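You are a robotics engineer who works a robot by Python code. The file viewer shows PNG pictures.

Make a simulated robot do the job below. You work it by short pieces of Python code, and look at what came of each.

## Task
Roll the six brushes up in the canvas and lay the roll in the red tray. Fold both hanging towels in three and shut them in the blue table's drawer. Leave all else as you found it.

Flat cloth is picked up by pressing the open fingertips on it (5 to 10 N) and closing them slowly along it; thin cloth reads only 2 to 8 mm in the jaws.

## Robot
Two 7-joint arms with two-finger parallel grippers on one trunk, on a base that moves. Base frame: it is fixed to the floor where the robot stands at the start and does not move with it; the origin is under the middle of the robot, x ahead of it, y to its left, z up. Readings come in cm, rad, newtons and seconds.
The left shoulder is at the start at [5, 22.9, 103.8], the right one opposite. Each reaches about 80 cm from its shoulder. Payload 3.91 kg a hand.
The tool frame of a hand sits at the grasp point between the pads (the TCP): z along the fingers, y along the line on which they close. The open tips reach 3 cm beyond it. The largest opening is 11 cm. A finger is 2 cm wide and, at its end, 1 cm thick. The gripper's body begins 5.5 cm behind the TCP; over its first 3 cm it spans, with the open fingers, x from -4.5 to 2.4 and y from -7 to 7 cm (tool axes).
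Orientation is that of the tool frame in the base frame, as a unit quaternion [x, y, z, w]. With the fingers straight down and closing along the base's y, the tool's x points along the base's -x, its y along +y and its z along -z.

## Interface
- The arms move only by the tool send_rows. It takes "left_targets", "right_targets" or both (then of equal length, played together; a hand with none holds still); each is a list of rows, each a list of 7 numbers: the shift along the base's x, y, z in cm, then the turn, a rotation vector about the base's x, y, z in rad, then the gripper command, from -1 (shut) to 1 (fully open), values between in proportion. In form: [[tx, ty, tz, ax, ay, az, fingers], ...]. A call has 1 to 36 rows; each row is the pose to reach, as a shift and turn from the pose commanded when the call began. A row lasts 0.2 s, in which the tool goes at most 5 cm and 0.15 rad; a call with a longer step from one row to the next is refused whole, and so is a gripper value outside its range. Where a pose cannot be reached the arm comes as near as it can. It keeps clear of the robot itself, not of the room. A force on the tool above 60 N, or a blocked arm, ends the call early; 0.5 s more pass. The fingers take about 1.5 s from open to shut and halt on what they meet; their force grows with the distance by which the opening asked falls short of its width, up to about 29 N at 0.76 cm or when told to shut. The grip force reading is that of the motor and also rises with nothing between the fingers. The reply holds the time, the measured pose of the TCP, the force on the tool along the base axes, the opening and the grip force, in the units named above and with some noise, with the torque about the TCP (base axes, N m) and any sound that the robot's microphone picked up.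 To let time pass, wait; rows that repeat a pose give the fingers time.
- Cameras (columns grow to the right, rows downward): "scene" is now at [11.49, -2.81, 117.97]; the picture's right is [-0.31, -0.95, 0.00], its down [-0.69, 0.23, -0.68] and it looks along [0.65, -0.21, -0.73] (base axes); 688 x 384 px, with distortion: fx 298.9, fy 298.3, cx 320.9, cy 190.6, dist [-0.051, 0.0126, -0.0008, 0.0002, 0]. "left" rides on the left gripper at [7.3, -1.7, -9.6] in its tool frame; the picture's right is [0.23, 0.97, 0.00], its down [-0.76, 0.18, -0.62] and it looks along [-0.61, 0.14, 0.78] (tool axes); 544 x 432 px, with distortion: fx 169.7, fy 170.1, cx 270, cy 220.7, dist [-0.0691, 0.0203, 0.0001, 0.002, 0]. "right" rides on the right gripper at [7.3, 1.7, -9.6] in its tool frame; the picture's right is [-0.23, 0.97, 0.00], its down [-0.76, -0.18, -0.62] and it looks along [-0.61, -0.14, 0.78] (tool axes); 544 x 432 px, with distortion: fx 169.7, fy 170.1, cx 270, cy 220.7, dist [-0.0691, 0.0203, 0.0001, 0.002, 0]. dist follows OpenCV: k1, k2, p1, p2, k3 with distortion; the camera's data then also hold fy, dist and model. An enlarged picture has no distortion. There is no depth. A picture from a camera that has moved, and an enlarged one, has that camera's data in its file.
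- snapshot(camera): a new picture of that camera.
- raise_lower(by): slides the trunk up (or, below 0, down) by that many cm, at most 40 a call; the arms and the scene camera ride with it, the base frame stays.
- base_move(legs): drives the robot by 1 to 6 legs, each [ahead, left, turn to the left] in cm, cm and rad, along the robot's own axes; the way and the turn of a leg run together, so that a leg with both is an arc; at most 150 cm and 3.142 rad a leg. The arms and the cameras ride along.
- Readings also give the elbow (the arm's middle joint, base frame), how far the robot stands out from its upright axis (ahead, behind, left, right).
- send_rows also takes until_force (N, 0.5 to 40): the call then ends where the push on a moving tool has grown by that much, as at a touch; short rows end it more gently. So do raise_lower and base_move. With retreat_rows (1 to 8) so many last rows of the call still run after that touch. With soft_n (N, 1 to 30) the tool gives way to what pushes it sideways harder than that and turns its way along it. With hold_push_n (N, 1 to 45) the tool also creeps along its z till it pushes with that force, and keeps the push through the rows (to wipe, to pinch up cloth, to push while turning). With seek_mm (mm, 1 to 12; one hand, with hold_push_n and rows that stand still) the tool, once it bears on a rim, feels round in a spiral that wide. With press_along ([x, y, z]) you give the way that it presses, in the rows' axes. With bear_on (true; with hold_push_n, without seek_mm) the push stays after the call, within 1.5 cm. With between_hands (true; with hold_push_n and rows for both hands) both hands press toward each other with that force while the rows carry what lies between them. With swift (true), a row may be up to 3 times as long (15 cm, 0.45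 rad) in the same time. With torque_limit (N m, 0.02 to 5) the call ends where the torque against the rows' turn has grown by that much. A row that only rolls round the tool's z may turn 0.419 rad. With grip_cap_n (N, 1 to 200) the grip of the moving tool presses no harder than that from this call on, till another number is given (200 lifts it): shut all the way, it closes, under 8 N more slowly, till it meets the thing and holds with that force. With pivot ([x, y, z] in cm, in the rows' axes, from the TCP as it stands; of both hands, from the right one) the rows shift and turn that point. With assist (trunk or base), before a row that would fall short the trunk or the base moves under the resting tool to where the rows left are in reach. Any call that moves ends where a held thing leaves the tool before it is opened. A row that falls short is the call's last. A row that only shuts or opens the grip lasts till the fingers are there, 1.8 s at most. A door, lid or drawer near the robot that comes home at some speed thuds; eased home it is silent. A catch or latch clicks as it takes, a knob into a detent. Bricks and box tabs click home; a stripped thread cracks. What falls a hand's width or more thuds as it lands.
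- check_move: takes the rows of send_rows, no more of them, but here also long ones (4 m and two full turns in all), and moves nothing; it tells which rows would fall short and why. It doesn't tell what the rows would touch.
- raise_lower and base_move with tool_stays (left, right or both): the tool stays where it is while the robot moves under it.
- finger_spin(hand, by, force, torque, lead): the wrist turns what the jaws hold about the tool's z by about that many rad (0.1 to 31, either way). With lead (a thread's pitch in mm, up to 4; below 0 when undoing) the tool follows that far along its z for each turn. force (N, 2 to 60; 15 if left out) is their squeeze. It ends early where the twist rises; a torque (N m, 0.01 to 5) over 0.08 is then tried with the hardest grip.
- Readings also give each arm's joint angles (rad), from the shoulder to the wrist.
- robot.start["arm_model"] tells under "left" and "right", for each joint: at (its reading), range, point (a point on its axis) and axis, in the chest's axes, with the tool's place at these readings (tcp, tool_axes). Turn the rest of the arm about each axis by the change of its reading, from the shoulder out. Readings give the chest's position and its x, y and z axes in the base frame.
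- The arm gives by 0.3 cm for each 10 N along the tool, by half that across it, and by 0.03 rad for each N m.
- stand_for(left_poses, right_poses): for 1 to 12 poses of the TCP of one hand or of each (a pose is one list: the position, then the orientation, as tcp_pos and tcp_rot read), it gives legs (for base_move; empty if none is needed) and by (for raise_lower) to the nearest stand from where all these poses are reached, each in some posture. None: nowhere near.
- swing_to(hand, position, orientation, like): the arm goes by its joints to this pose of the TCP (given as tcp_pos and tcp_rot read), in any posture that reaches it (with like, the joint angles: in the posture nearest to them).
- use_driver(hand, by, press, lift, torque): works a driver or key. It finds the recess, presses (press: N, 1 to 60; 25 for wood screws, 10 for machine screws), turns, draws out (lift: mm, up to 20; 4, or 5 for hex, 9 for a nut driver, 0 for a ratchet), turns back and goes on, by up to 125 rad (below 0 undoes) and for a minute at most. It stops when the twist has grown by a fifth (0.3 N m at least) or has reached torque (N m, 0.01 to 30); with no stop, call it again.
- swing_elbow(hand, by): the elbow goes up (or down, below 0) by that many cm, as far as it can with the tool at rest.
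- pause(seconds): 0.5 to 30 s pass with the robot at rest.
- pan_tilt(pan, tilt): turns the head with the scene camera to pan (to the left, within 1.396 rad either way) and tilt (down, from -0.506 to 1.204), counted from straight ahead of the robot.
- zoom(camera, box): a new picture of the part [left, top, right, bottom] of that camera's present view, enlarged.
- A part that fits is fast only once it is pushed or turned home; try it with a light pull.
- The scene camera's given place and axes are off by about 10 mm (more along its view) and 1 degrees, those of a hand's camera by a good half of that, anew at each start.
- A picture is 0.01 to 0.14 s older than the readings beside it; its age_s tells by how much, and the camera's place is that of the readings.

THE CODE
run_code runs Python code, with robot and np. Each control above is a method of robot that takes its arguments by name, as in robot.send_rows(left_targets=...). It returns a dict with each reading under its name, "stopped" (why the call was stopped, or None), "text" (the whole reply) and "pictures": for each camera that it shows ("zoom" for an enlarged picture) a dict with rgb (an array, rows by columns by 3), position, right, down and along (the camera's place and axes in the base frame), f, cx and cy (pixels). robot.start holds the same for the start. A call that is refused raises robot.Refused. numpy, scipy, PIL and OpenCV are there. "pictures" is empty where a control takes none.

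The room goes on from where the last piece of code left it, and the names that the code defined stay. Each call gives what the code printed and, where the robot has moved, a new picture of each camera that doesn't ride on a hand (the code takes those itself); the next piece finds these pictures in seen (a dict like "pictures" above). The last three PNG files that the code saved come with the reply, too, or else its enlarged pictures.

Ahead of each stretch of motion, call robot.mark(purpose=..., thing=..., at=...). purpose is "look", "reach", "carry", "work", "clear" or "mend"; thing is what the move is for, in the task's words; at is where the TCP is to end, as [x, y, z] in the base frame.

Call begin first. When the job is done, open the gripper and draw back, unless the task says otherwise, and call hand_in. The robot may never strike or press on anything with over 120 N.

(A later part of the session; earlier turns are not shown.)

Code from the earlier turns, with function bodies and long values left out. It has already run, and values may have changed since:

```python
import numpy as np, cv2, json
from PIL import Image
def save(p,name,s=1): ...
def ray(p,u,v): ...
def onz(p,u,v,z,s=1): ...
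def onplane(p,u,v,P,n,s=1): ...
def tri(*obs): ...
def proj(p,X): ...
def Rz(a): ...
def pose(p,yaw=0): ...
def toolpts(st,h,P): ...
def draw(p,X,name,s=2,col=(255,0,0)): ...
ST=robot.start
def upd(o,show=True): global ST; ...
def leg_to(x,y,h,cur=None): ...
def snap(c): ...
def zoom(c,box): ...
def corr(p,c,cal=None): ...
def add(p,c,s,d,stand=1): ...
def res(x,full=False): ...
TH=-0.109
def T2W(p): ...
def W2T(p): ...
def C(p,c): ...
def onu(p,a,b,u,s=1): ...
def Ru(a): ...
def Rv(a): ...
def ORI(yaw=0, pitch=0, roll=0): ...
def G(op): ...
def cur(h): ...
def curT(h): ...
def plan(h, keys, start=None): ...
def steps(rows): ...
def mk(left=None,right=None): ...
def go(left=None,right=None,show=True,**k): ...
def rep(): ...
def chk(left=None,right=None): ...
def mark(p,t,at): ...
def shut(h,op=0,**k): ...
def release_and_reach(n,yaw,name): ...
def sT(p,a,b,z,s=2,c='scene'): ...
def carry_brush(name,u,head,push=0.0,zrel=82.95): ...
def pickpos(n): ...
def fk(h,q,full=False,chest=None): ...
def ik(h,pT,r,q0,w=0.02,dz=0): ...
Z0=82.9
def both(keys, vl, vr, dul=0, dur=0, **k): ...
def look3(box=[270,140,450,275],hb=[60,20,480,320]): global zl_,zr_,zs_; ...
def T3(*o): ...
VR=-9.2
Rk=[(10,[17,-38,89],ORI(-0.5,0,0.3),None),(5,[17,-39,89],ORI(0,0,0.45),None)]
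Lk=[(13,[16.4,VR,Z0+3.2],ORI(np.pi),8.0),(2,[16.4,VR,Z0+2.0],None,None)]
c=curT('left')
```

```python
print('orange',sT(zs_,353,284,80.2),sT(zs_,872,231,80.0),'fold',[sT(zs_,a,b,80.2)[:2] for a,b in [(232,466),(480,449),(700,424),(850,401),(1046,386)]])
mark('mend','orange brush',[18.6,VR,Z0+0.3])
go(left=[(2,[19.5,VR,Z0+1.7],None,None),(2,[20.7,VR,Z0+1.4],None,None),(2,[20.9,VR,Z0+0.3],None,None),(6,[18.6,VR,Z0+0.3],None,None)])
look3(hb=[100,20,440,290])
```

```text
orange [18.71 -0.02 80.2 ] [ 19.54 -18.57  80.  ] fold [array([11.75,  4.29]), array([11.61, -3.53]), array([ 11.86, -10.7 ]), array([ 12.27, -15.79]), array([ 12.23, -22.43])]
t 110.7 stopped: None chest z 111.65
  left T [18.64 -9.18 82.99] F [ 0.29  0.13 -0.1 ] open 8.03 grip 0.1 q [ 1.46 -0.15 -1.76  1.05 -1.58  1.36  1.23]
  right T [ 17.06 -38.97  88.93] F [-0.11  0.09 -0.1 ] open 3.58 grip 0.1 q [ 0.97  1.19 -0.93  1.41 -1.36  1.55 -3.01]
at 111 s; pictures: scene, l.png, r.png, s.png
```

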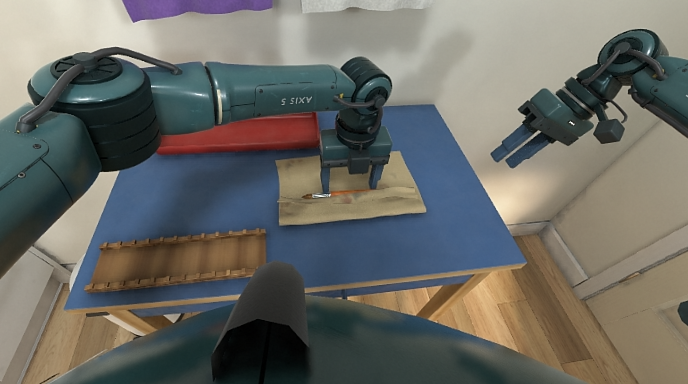

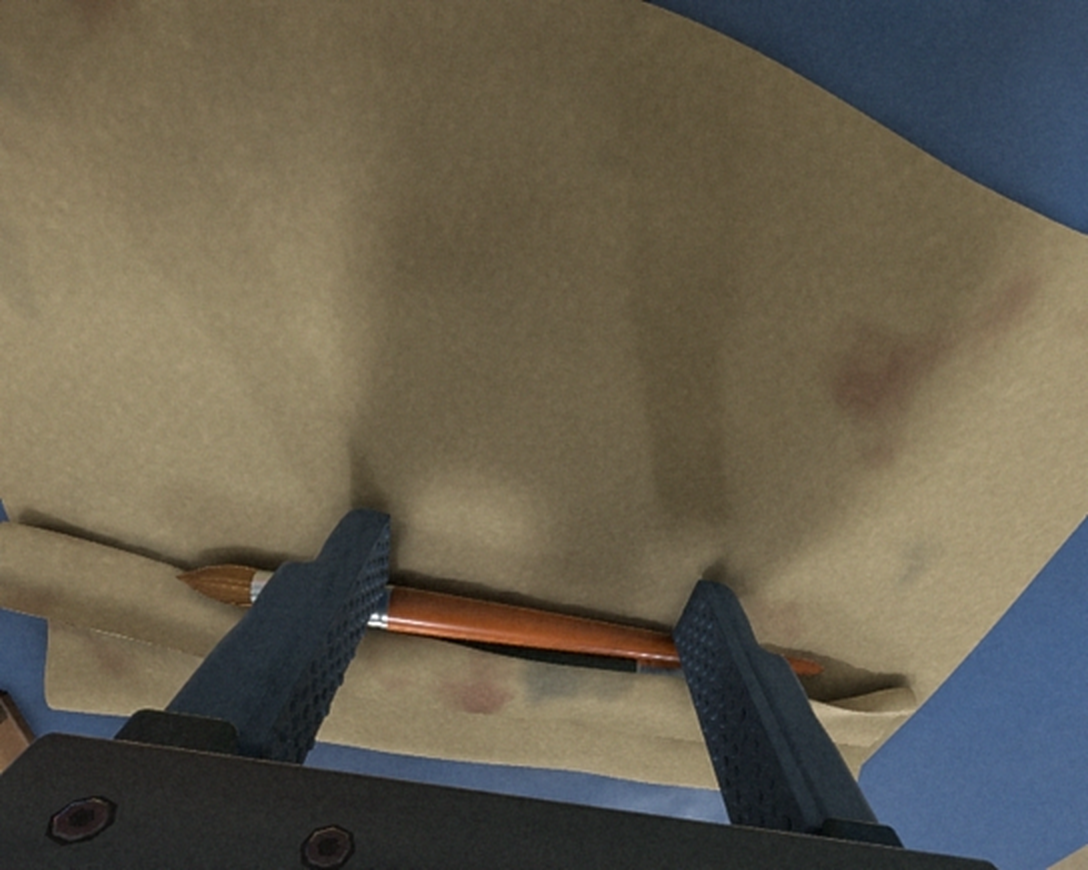

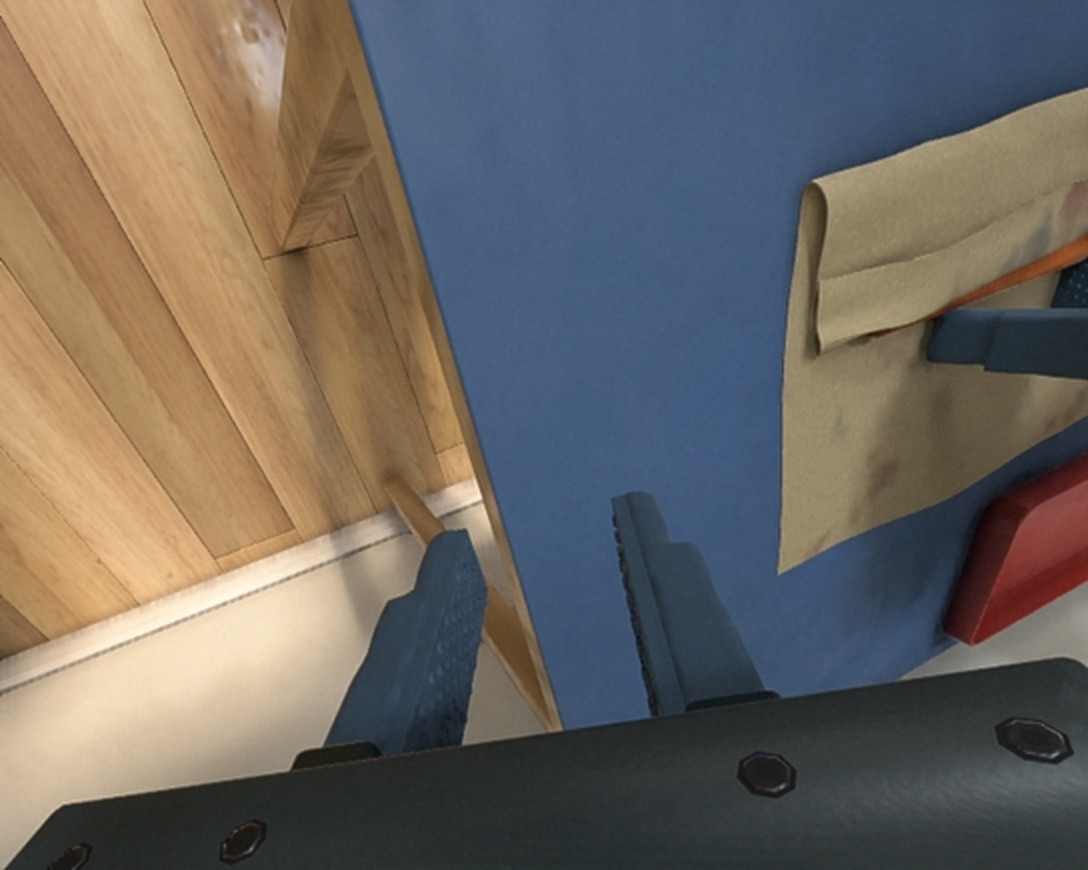

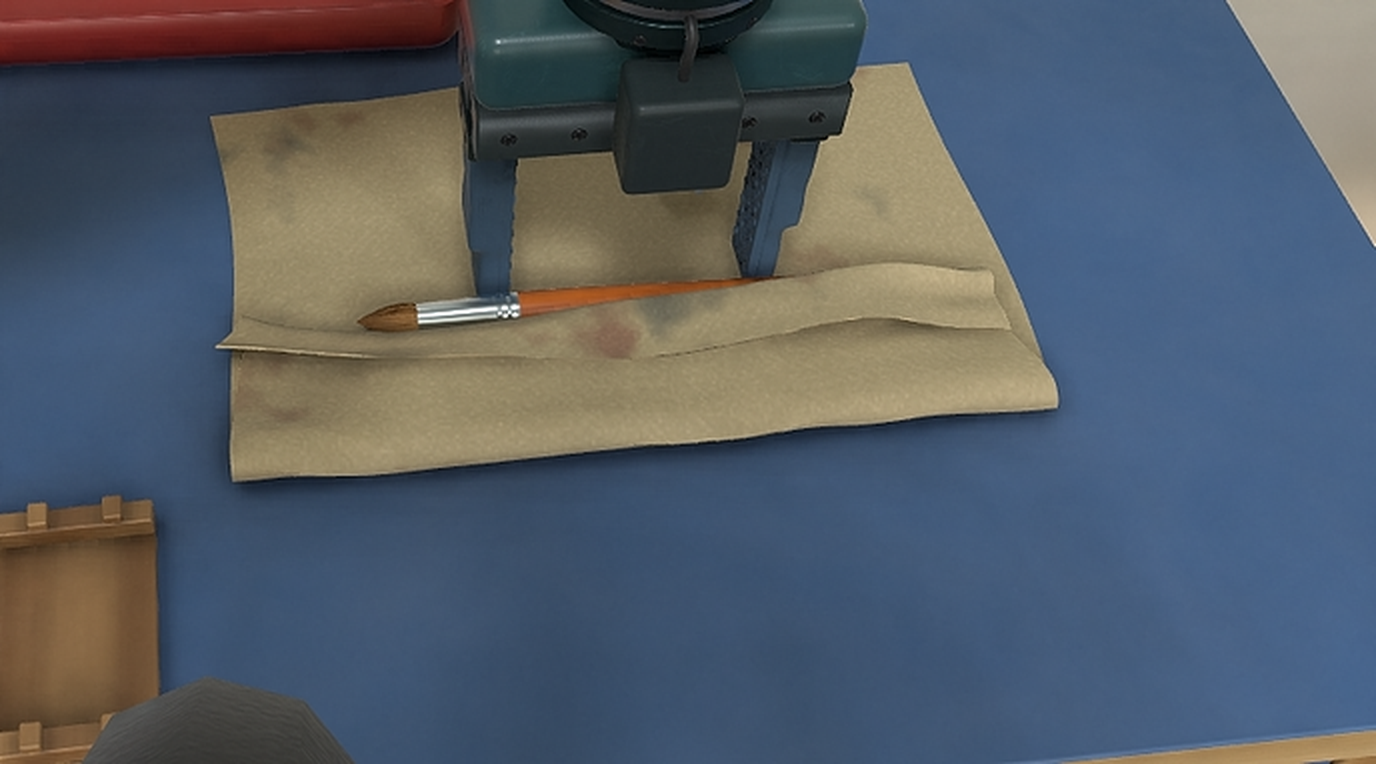

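```python
zA=zoom('left',[50,140,200,260]);zB=zoom('right',[330,50,450,146]);zC=zoom('scene',[268,180,348,232]);zD=zoom('scene',[358,172,438,224]);zE=zoom('left',[300,180,420,276])
def tile(ims,name,s=1.0,cols=2):
    ims=[cv2.resize(i['rgb'] if isinstance(i,dict) else i,None,fx=s,fy=s,interpolation=cv2.INTER_CUBIC) for i in ims]
    H=max(i.shape[0] for i in ims);W=max(i.shape[1] for i in ims);rows=(len(ims)+cols-1)//cols
    o=np.zeros((H*rows,W*cols,3),np.uint8)
    for k,i in enumerate(ims): o[(k//cols)*H:(k//cols)*H+i.shape[0],(k%cols)*W:(k%cols)*W+i.shape[1]]=i
    Image.fromarray(o).save(name);return W,H
save(zA,'a.png',2);save(zB,'b.png',2);print(tile([zC,zD,zE],'c.png'))
```

```text
(688, 435)
at 111 s; pictures: a.png, b.png, c.png
```

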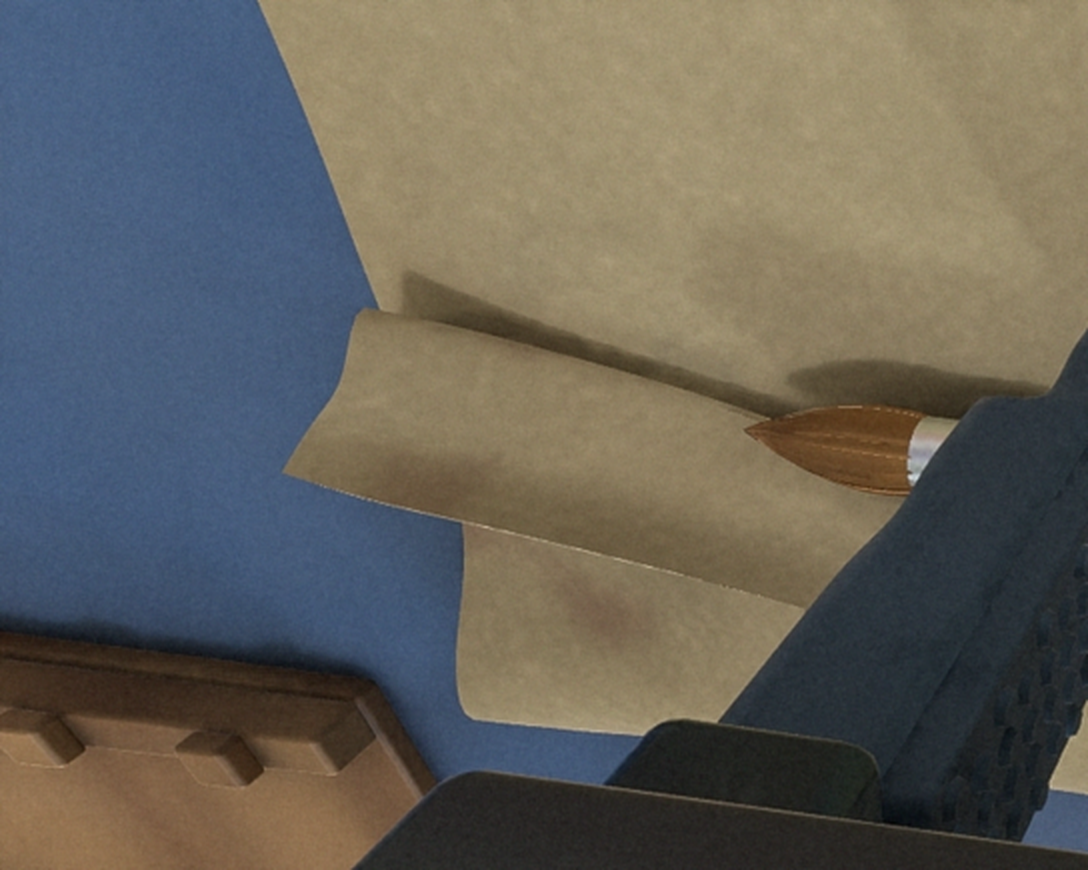

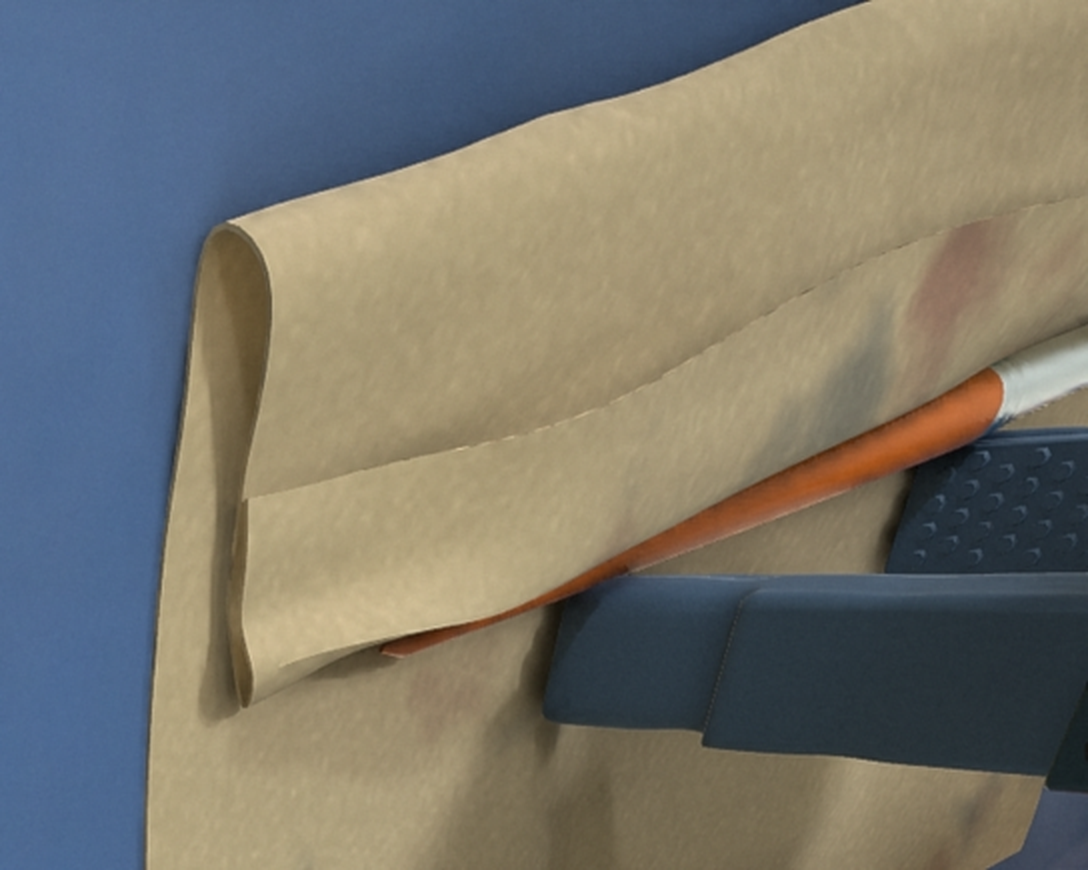

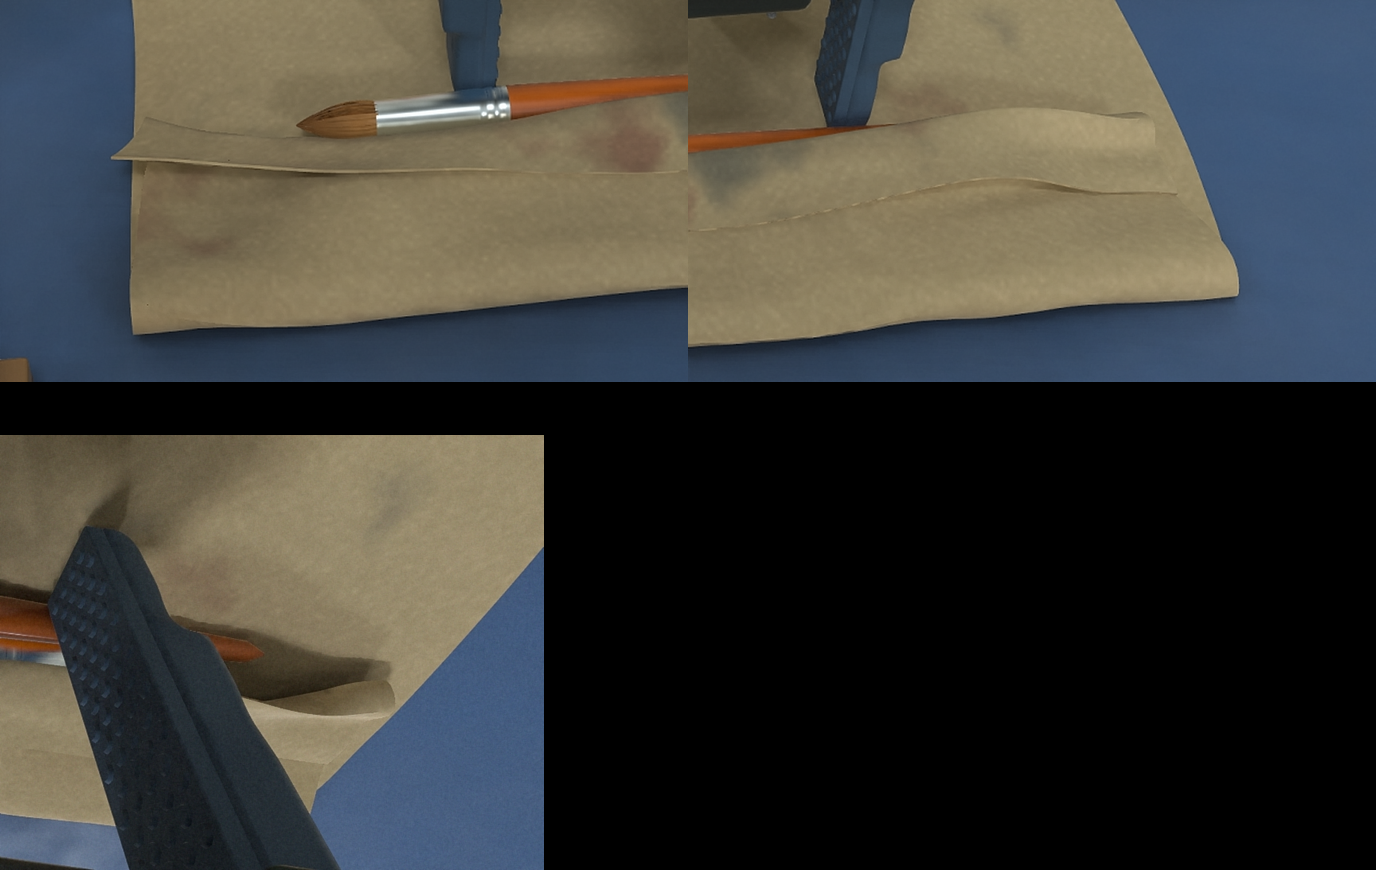

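```python
def T3s(*o): 
    X_,e_=tri(*[(C(p,c),a,b,s) for p,c,a,b,s in o]);return W2T(X_),e_[0]
def curve3(A,B):
    # A:(pic,cam,scale,points) B:(pic,cam,scale,polyline) -> 3D points where A's rays meet B's ray fan
    pa,ca,sa,PA=A;pb,cb,sb,PB=B;PB=np.array(PB,float)
    dense=np.concatenate([np.linspace(PB[i],PB[i+1],25) for i in range(len(PB)-1)]);out=[]
    for a in PA:
        best=min((T3s((pa,ca,*a,sa),(pb,cb,*b,sb)) for b in dense),key=lambda r:r[1]);out.append(np.r_[best[0],best[1]])
    return np.array(out)
print('corner',T3s((zC,'scene',110,157,1),(zA,'left',283,472,2)))
print('crest end',T3s((zC,'scene',147,117,1),(zA,'left',360,310,2)))
print('brush tip',T3s((zC,'scene',296,127,1),(zA,'left',744,431,2)))
print('far L',T3s((zs_,'scene',210,116,2),(zl_,'left',-1000,0,2)) if 0 else '')
print(curve3((zC,'scene',1,[(160,161),(210,164),(260,167),(320,171)]),(zA,'left',2,[(283,472),(380,502),(465,523),(650,568),(805,607)])))
print('R corner',T3s((zD,'scene',488,194,1),(zB,'right',247,499,2)),'R crest end',T3s((zD,'scene',462,116,1),(zB,'right',246,705,2)))
print(curve3((zD,'scene',1,[(420,192),(370,185),(310,178),(250,185),(150,207)]),(zB,'right',2,[(247,499),(380,464),(520,436),(620,400),(720,345),(830,280),(960,228)])))
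```

```text
corner (array([15.64,  4.63, 81.33]), 0.01)
crest end (array([17.46,  3.74, 80.51]), 0.03)
brush tip (array([16.76, -0.02, 80.51]), 0.0)
far L 
[[15.39  3.41 81.33  0.  ]
 [15.2   2.19 81.3   0.  ]
 [15.02  0.98 81.27  0.01]
 [14.78 -0.48 81.24  0.  ]]
R corner (array([ 14.61, -22.05,  80.07]), 0.08) R crest end (array([ 17.13, -22.05,  80.34]), 0.01)
[[ 14.59 -20.06  80.54   0.  ]
 [ 14.7  -18.67  80.87   0.  ]
 [ 14.65 -16.95  81.44   0.  ]
 [ 14.3  -15.22  81.81   0.  ]
 [ 14.08 -12.66  81.52   0.  ]]
at 111 s; pictures: none, as the robot has not moved
```

```python
ZC=79.9
def tip(u,v,h,r):
    z=Rz(-TH).apply(r.apply([0,0,1]));return np.array([u,v,ZC+h])-3*z
r40=ORI(np.pi/2,0.7)
Lk=[(3,[18.9,-8.5,Z0+3.5],ORI(np.pi-0.3),7.0),(11,tip(14.9,2.5,3.4,r40),r40,1.8),(4,tip(16.65,2.5,1.4,r40),None,None)]
chk(left=Lk)
mark('mend','canvas',Lk[-1][1])
go(left=Lk)
look3(hb=[150,100,390,290])
```

```text
left_targets 18 (np.float64(1.67), np.float64(0.13))
every row is in reach
t 114.6 stopped: None chest z 111.55
  left T [14.68  2.46 83.64] F [-0.87  0.61 -1.6 ] open 1.81 grip 0.2 q [ 1.75  0.1  -2.2   1.99 -2.35  1.28  0.63]
  right T [ 17.06 -38.97  88.94] F [-0.1  -0.01 -0.4 ] open 3.58 grip 0.1 q [ 0.98  1.19 -0.93  1.41 -1.36  1.55 -3.01]
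at 115 s; pictures: scene, l.png, r.png, s.png
```

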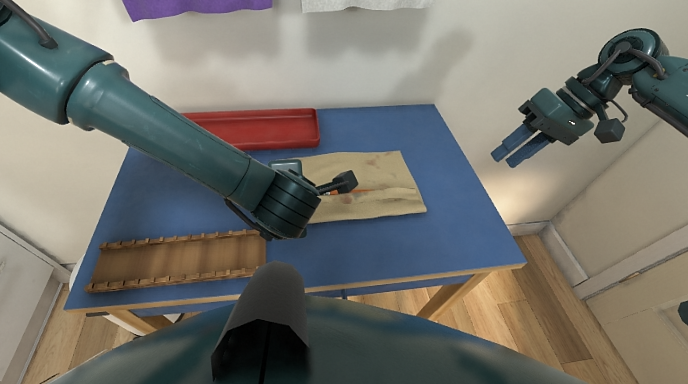

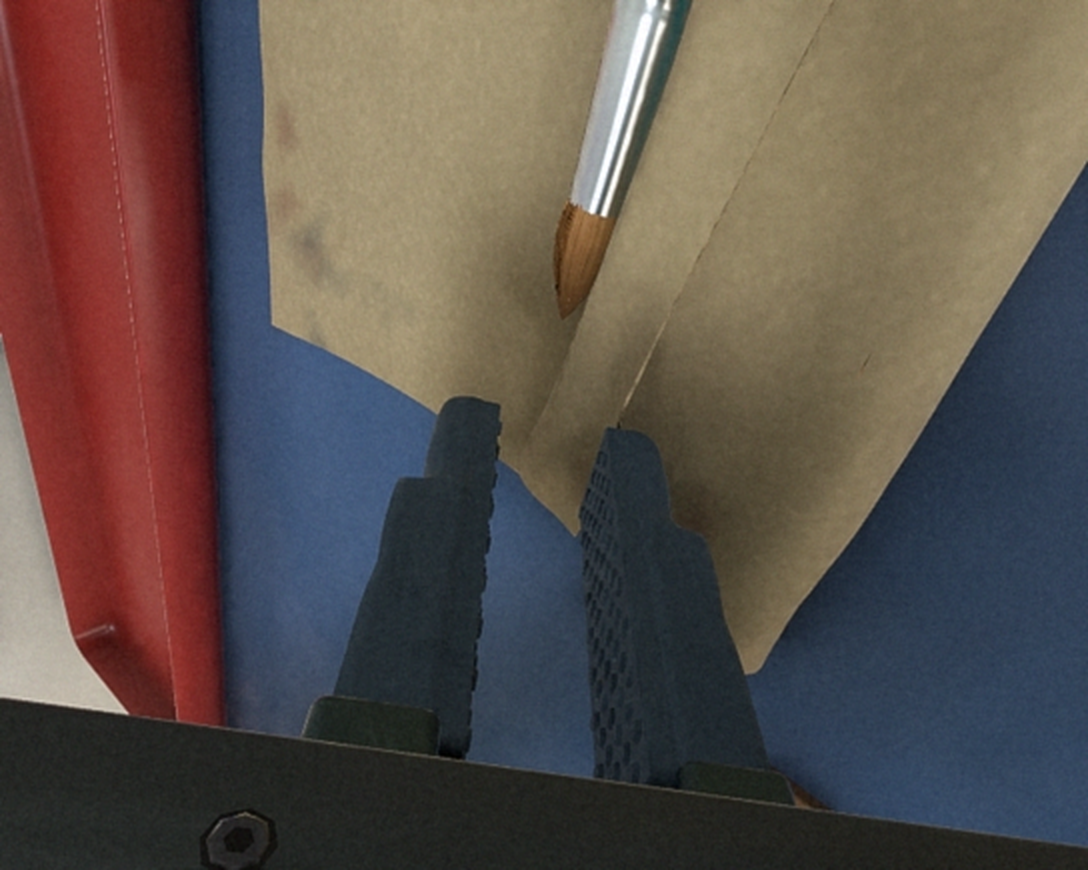

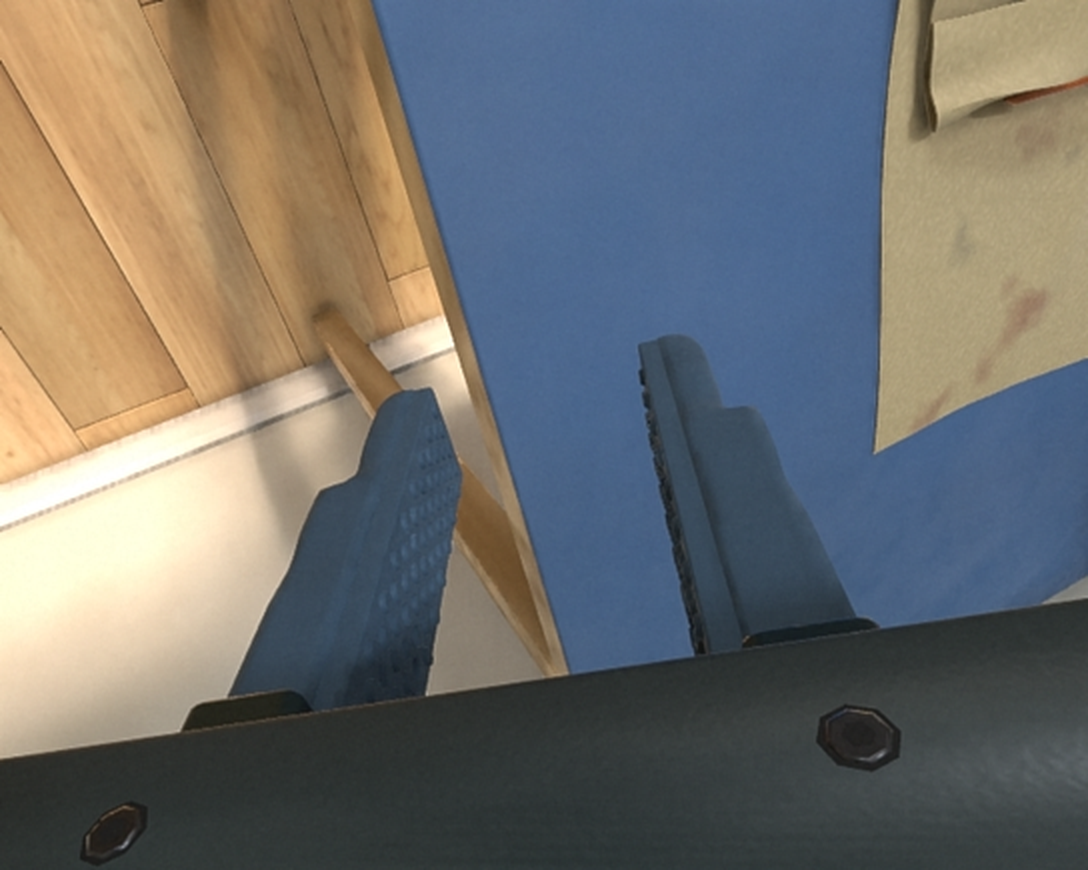

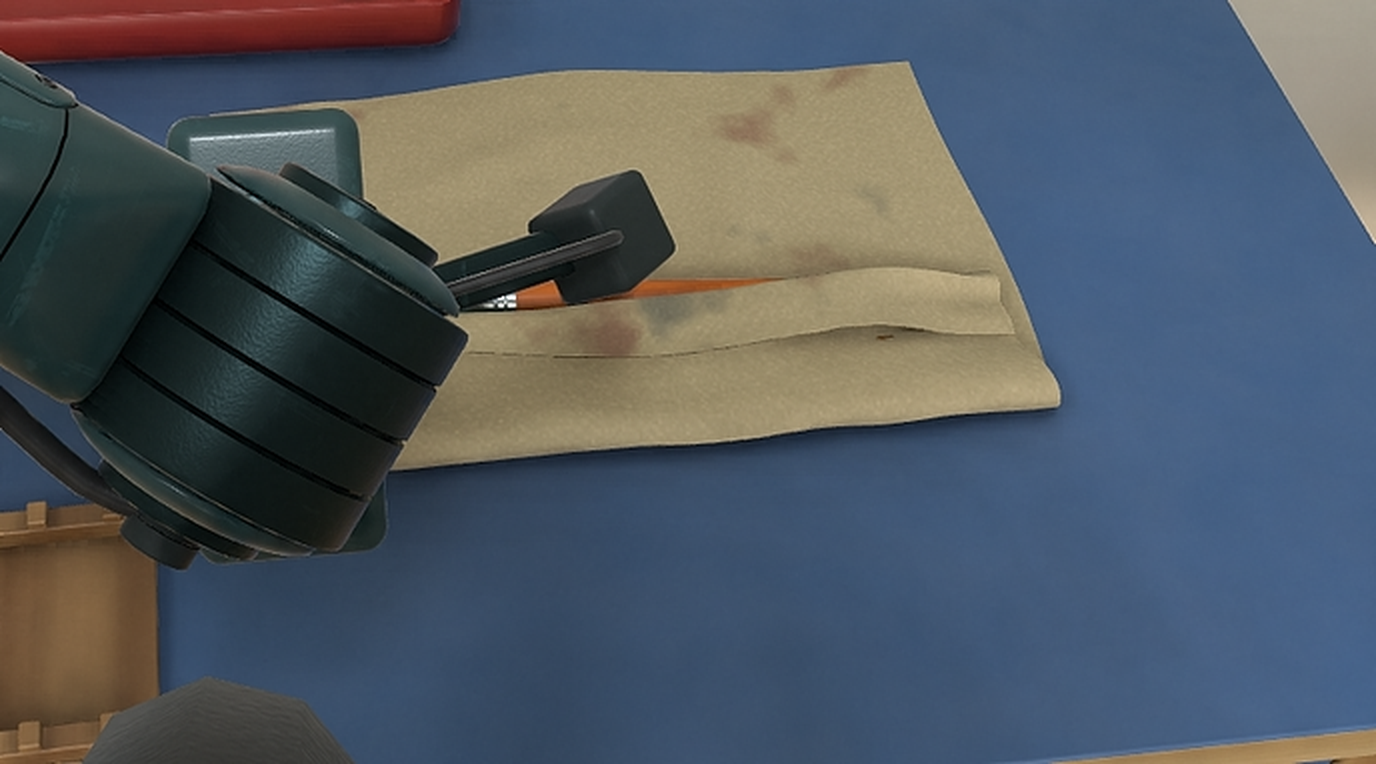

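```python
zA=zoom('left',[240,165,330,237]);im=zA['rgb'].astype(float);im=(255*(im/255)**0.6).astype(np.uint8);save(im,'a.png',2)
zB=zoom('right',[420,30,544,130]);save(zB,'b.png',2)
```

```text
at 115 s; pictures: a.png, b.png
```

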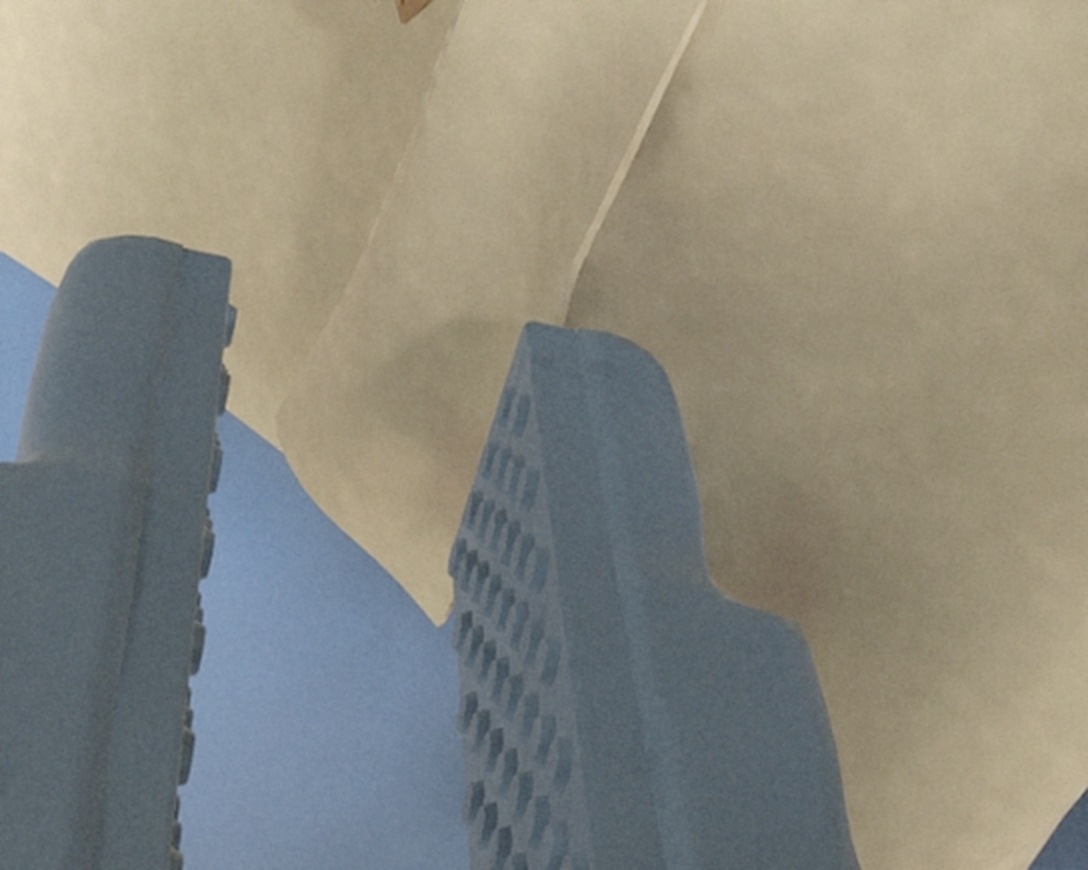

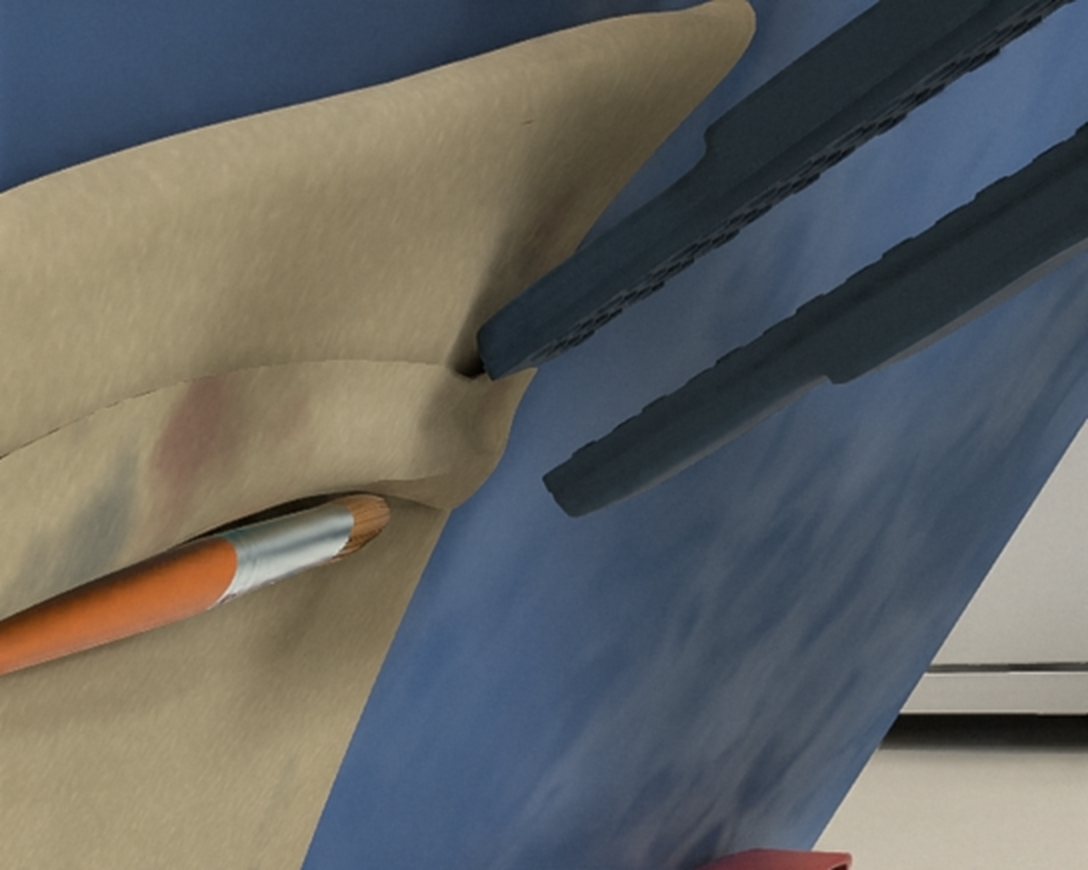

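```python
r25=ORI(np.pi/2,0.45)
go(left=[(4,tip(15.2,2.5,1.35,r25),r25,2.0)])
zA=zoom('left',[225,150,335,238]);im=zA['rgb'].astype(float);im=(255*(im/255)**0.6).astype(np.uint8);save(im,'a.png',2)
zB=zoom('right',[420,20,544,120]);save(zB,'b.png',2)
```

```text
t 115.9 stopped: None chest z 111.69
  left T [13.89  2.51 83.92] F [-0.56  0.54 -0.9 ] open 2.11 grip 0.0 q [ 1.77  0.17 -2.13  1.93 -2.05  1.14  0.39]
  right T [ 17.05 -38.97  88.92] F [ 0.   0.  -0.3] open 3.58 grip 0.1 q [ 0.97  1.19 -0.93  1.41 -1.36  1.55 -3.01]
at 116 s; pictures: scene, a.png, b.png
```

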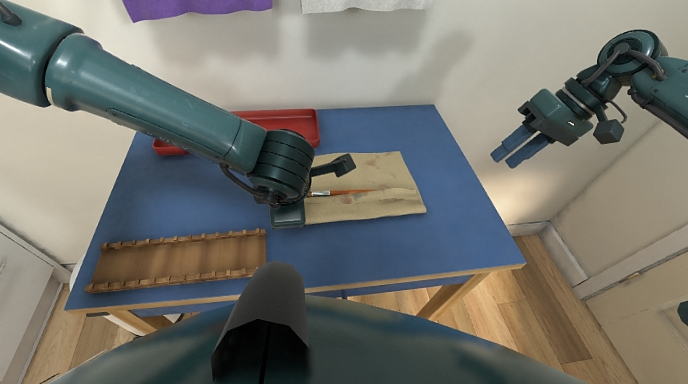

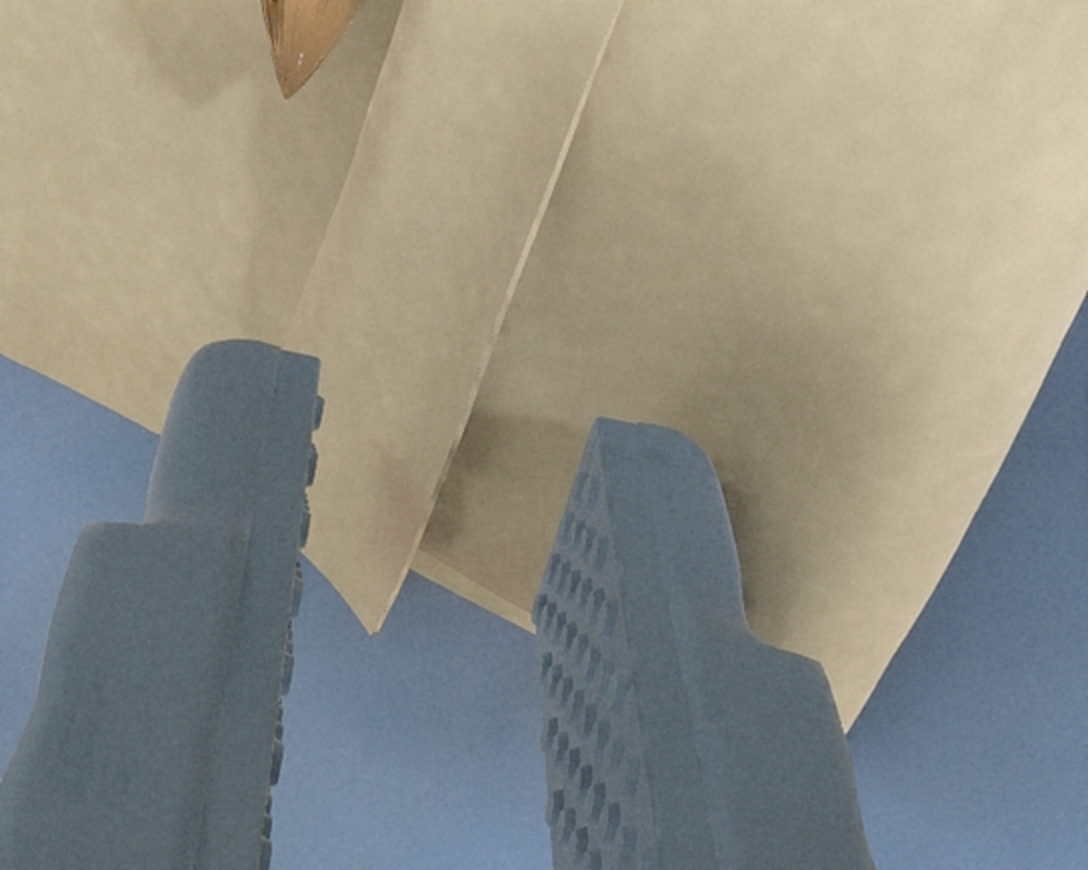

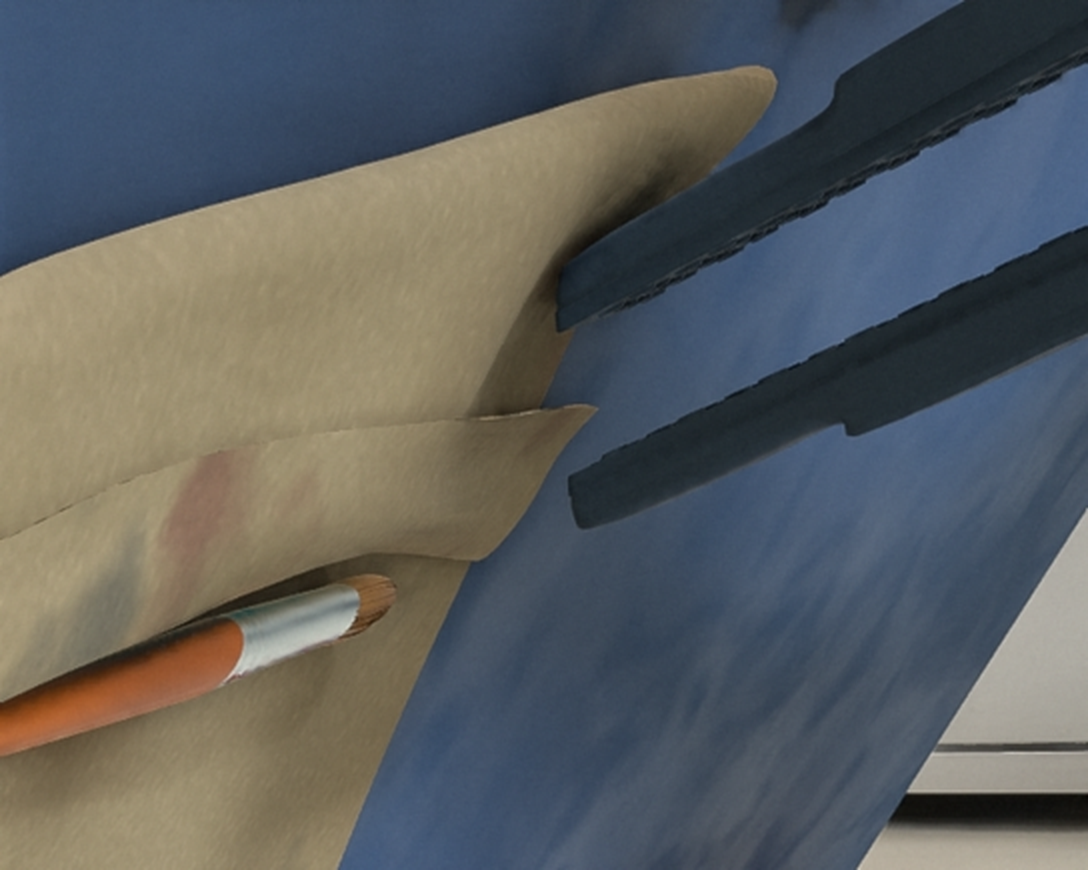

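```python
print('corner',T3s((zA,'left',374,635,2),(zB,'right',598,407,2)))
print('near tip inner corner',T3s((zA,'left',598,417,2),(zB,'right',558,332,2)),'model',W2T(toolpts(ST,'left',[[1,1.05,3],[1,-1.05,3]])))
print('far tip inner corner',T3s((zA,'left',320,358,2),(zB,'right',568,477,2)))
print(curve3((zB,'right',2,[(560,408),(520,412),(480,417),(430,421)]),(zA,'left',2,[(374,635),(420,540),(470,410),(530,240),(580,115),(620,10)])))
```

```text
corner (array([15.73,  5.06, 80.12]), 0.04)
near tip inner corner (array([14.2 ,  1.75, 80.36]), 0.02) model [[14.24  1.5  80.76]
 [16.14  1.5  81.67]]
far tip inner corner (array([16.33,  1.74, 81.38]), 0.04)
[[15.4   2.95 80.37  0.  ]
 [15.14  0.79 80.68  0.  ]
 [14.97 -0.7  80.76  0.  ]
 [14.95 -1.22 80.33  0.09]]
at 116 s; pictures: none, as the robot has not moved
```

```python
def near_tip(u,v,h,pt,op,yaw=np.pi/2):
    r=ORI(yaw,pt);return tip(u+op/2*np.cos(pt),v,h+op/2*np.sin(pt),r),r
a1,r1=near_tip(14.6,2.5,0.45,0.55,2.1);a2,r2=near_tip(15.9,2.5,0.45,0.6,2.1)
go(left=[(3,a1,r1,None),(5,a2,r2,None)])
zA=zoom('left',[225,150,335,238]);im=zA['rgb'].astype(float);im=(255*(im/255)**0.6).astype(np.uint8);save(im,'a.png',2)
zB=zoom('right',[420,20,544,120]);save(zB,'b.png',2)
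```

```text
t 117.7 stopped: None chest z 111.69
  left T [14.99  2.5  83.59] F [-1.55  0.33  1.8 ] open 2.1 grip 0.0 q [ 1.76  0.13 -2.17  1.95 -2.23  1.19  0.52]
  right T [ 17.04 -38.98  88.93] F [ 0.   0.  -0.3] open 3.58 grip 0.1 q [ 0.97  1.19 -0.93  1.41 -1.36  1.55 -3.01]
at 118 s; pictures: scene, a.png, b.png
```

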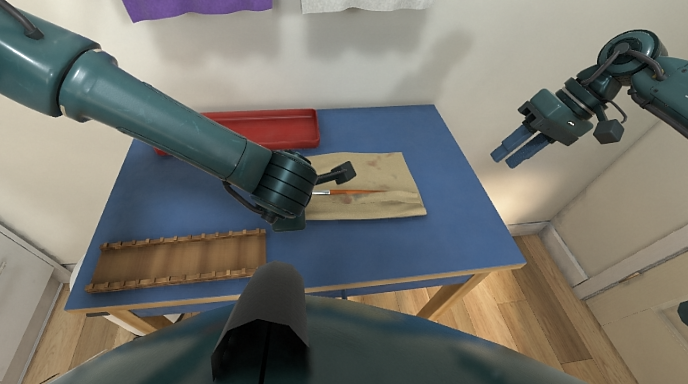

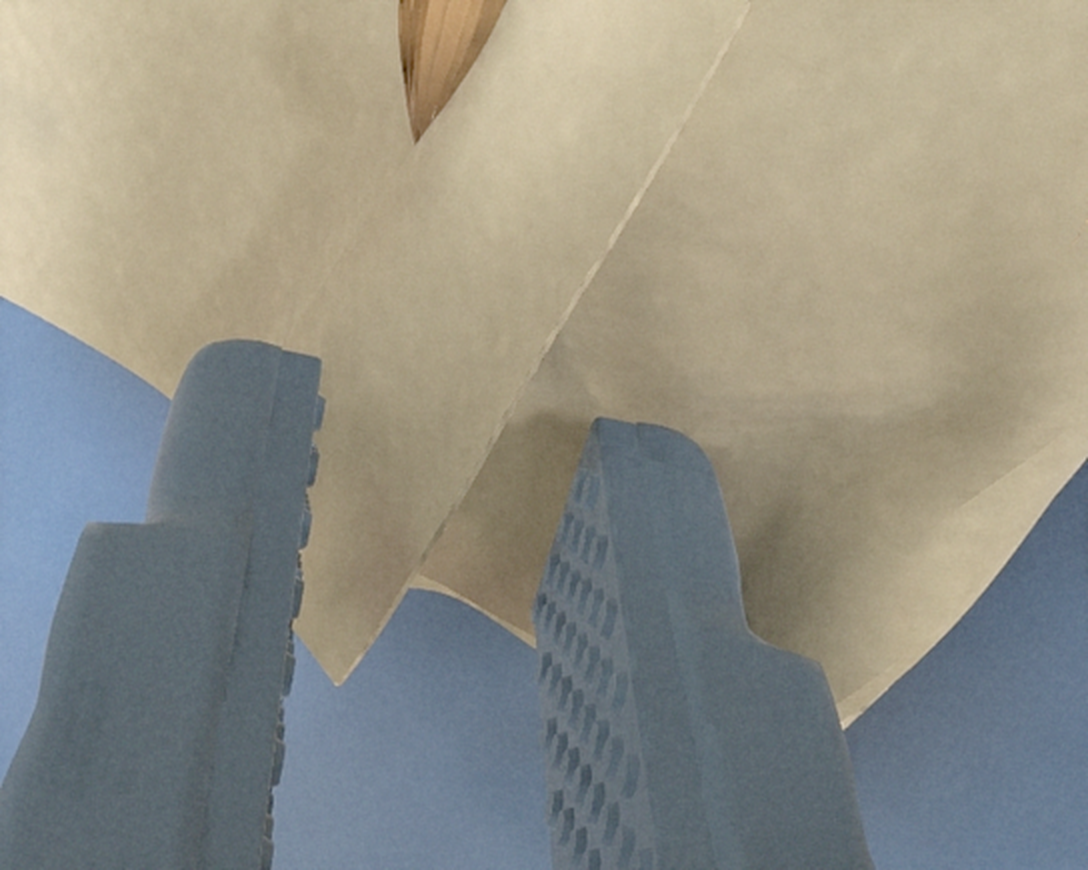

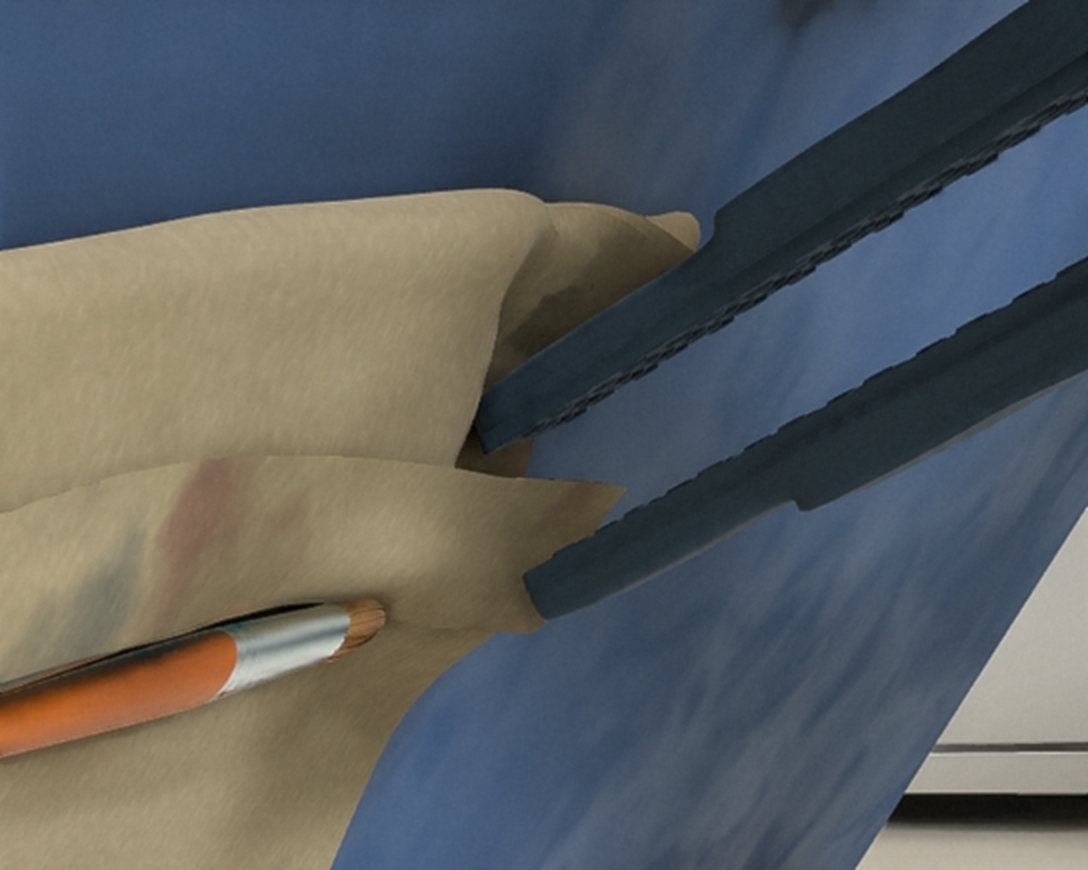

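```python
print('corner',T3s((zA,'left',340,686,2),(zB,'right',626,487,2)),'near tip',T3s((zA,'left',598,417,2),(zB,'right',485,453,2)))
a1,r1=near_tip(15.95,2.5,0.72,0.6,2.1);a2,r2=near_tip(17.3,2.5,0.72,0.6,2.1)
go(left=[(2,a1,r1,None),(5,a2,r2,None)])
zA=zoom('left',[225,150,335,238]);im=zA['rgb'].astype(float);im=(255*(im/255)**0.6).astype(np.uint8);save(im,'a.png',2)
zB=zoom('right',[420,20,544,120]);save(zB,'b.png',2)
```

```text
corner (array([17.01,  4.86, 81.16]), 0.07) near tip (array([15.8,  1.7, 80.1]), 0.05)
t 119.7 stopped: None chest z 111.68
  left T [16.58  2.47 83.55] F [-0.88  0.71 -1.3 ] open 1.78 grip 0.0 q [ 1.75  0.14 -2.17  1.9  -2.24  1.16  0.48]
  right T [ 17.06 -38.97  88.93] F [-0.01  0.1  -0.3 ] open 3.58 grip 0.0 q [ 0.97  1.19 -0.93  1.41 -1.36  1.55 -3.01]
at 120 s; pictures: scene, a.png, b.png
```

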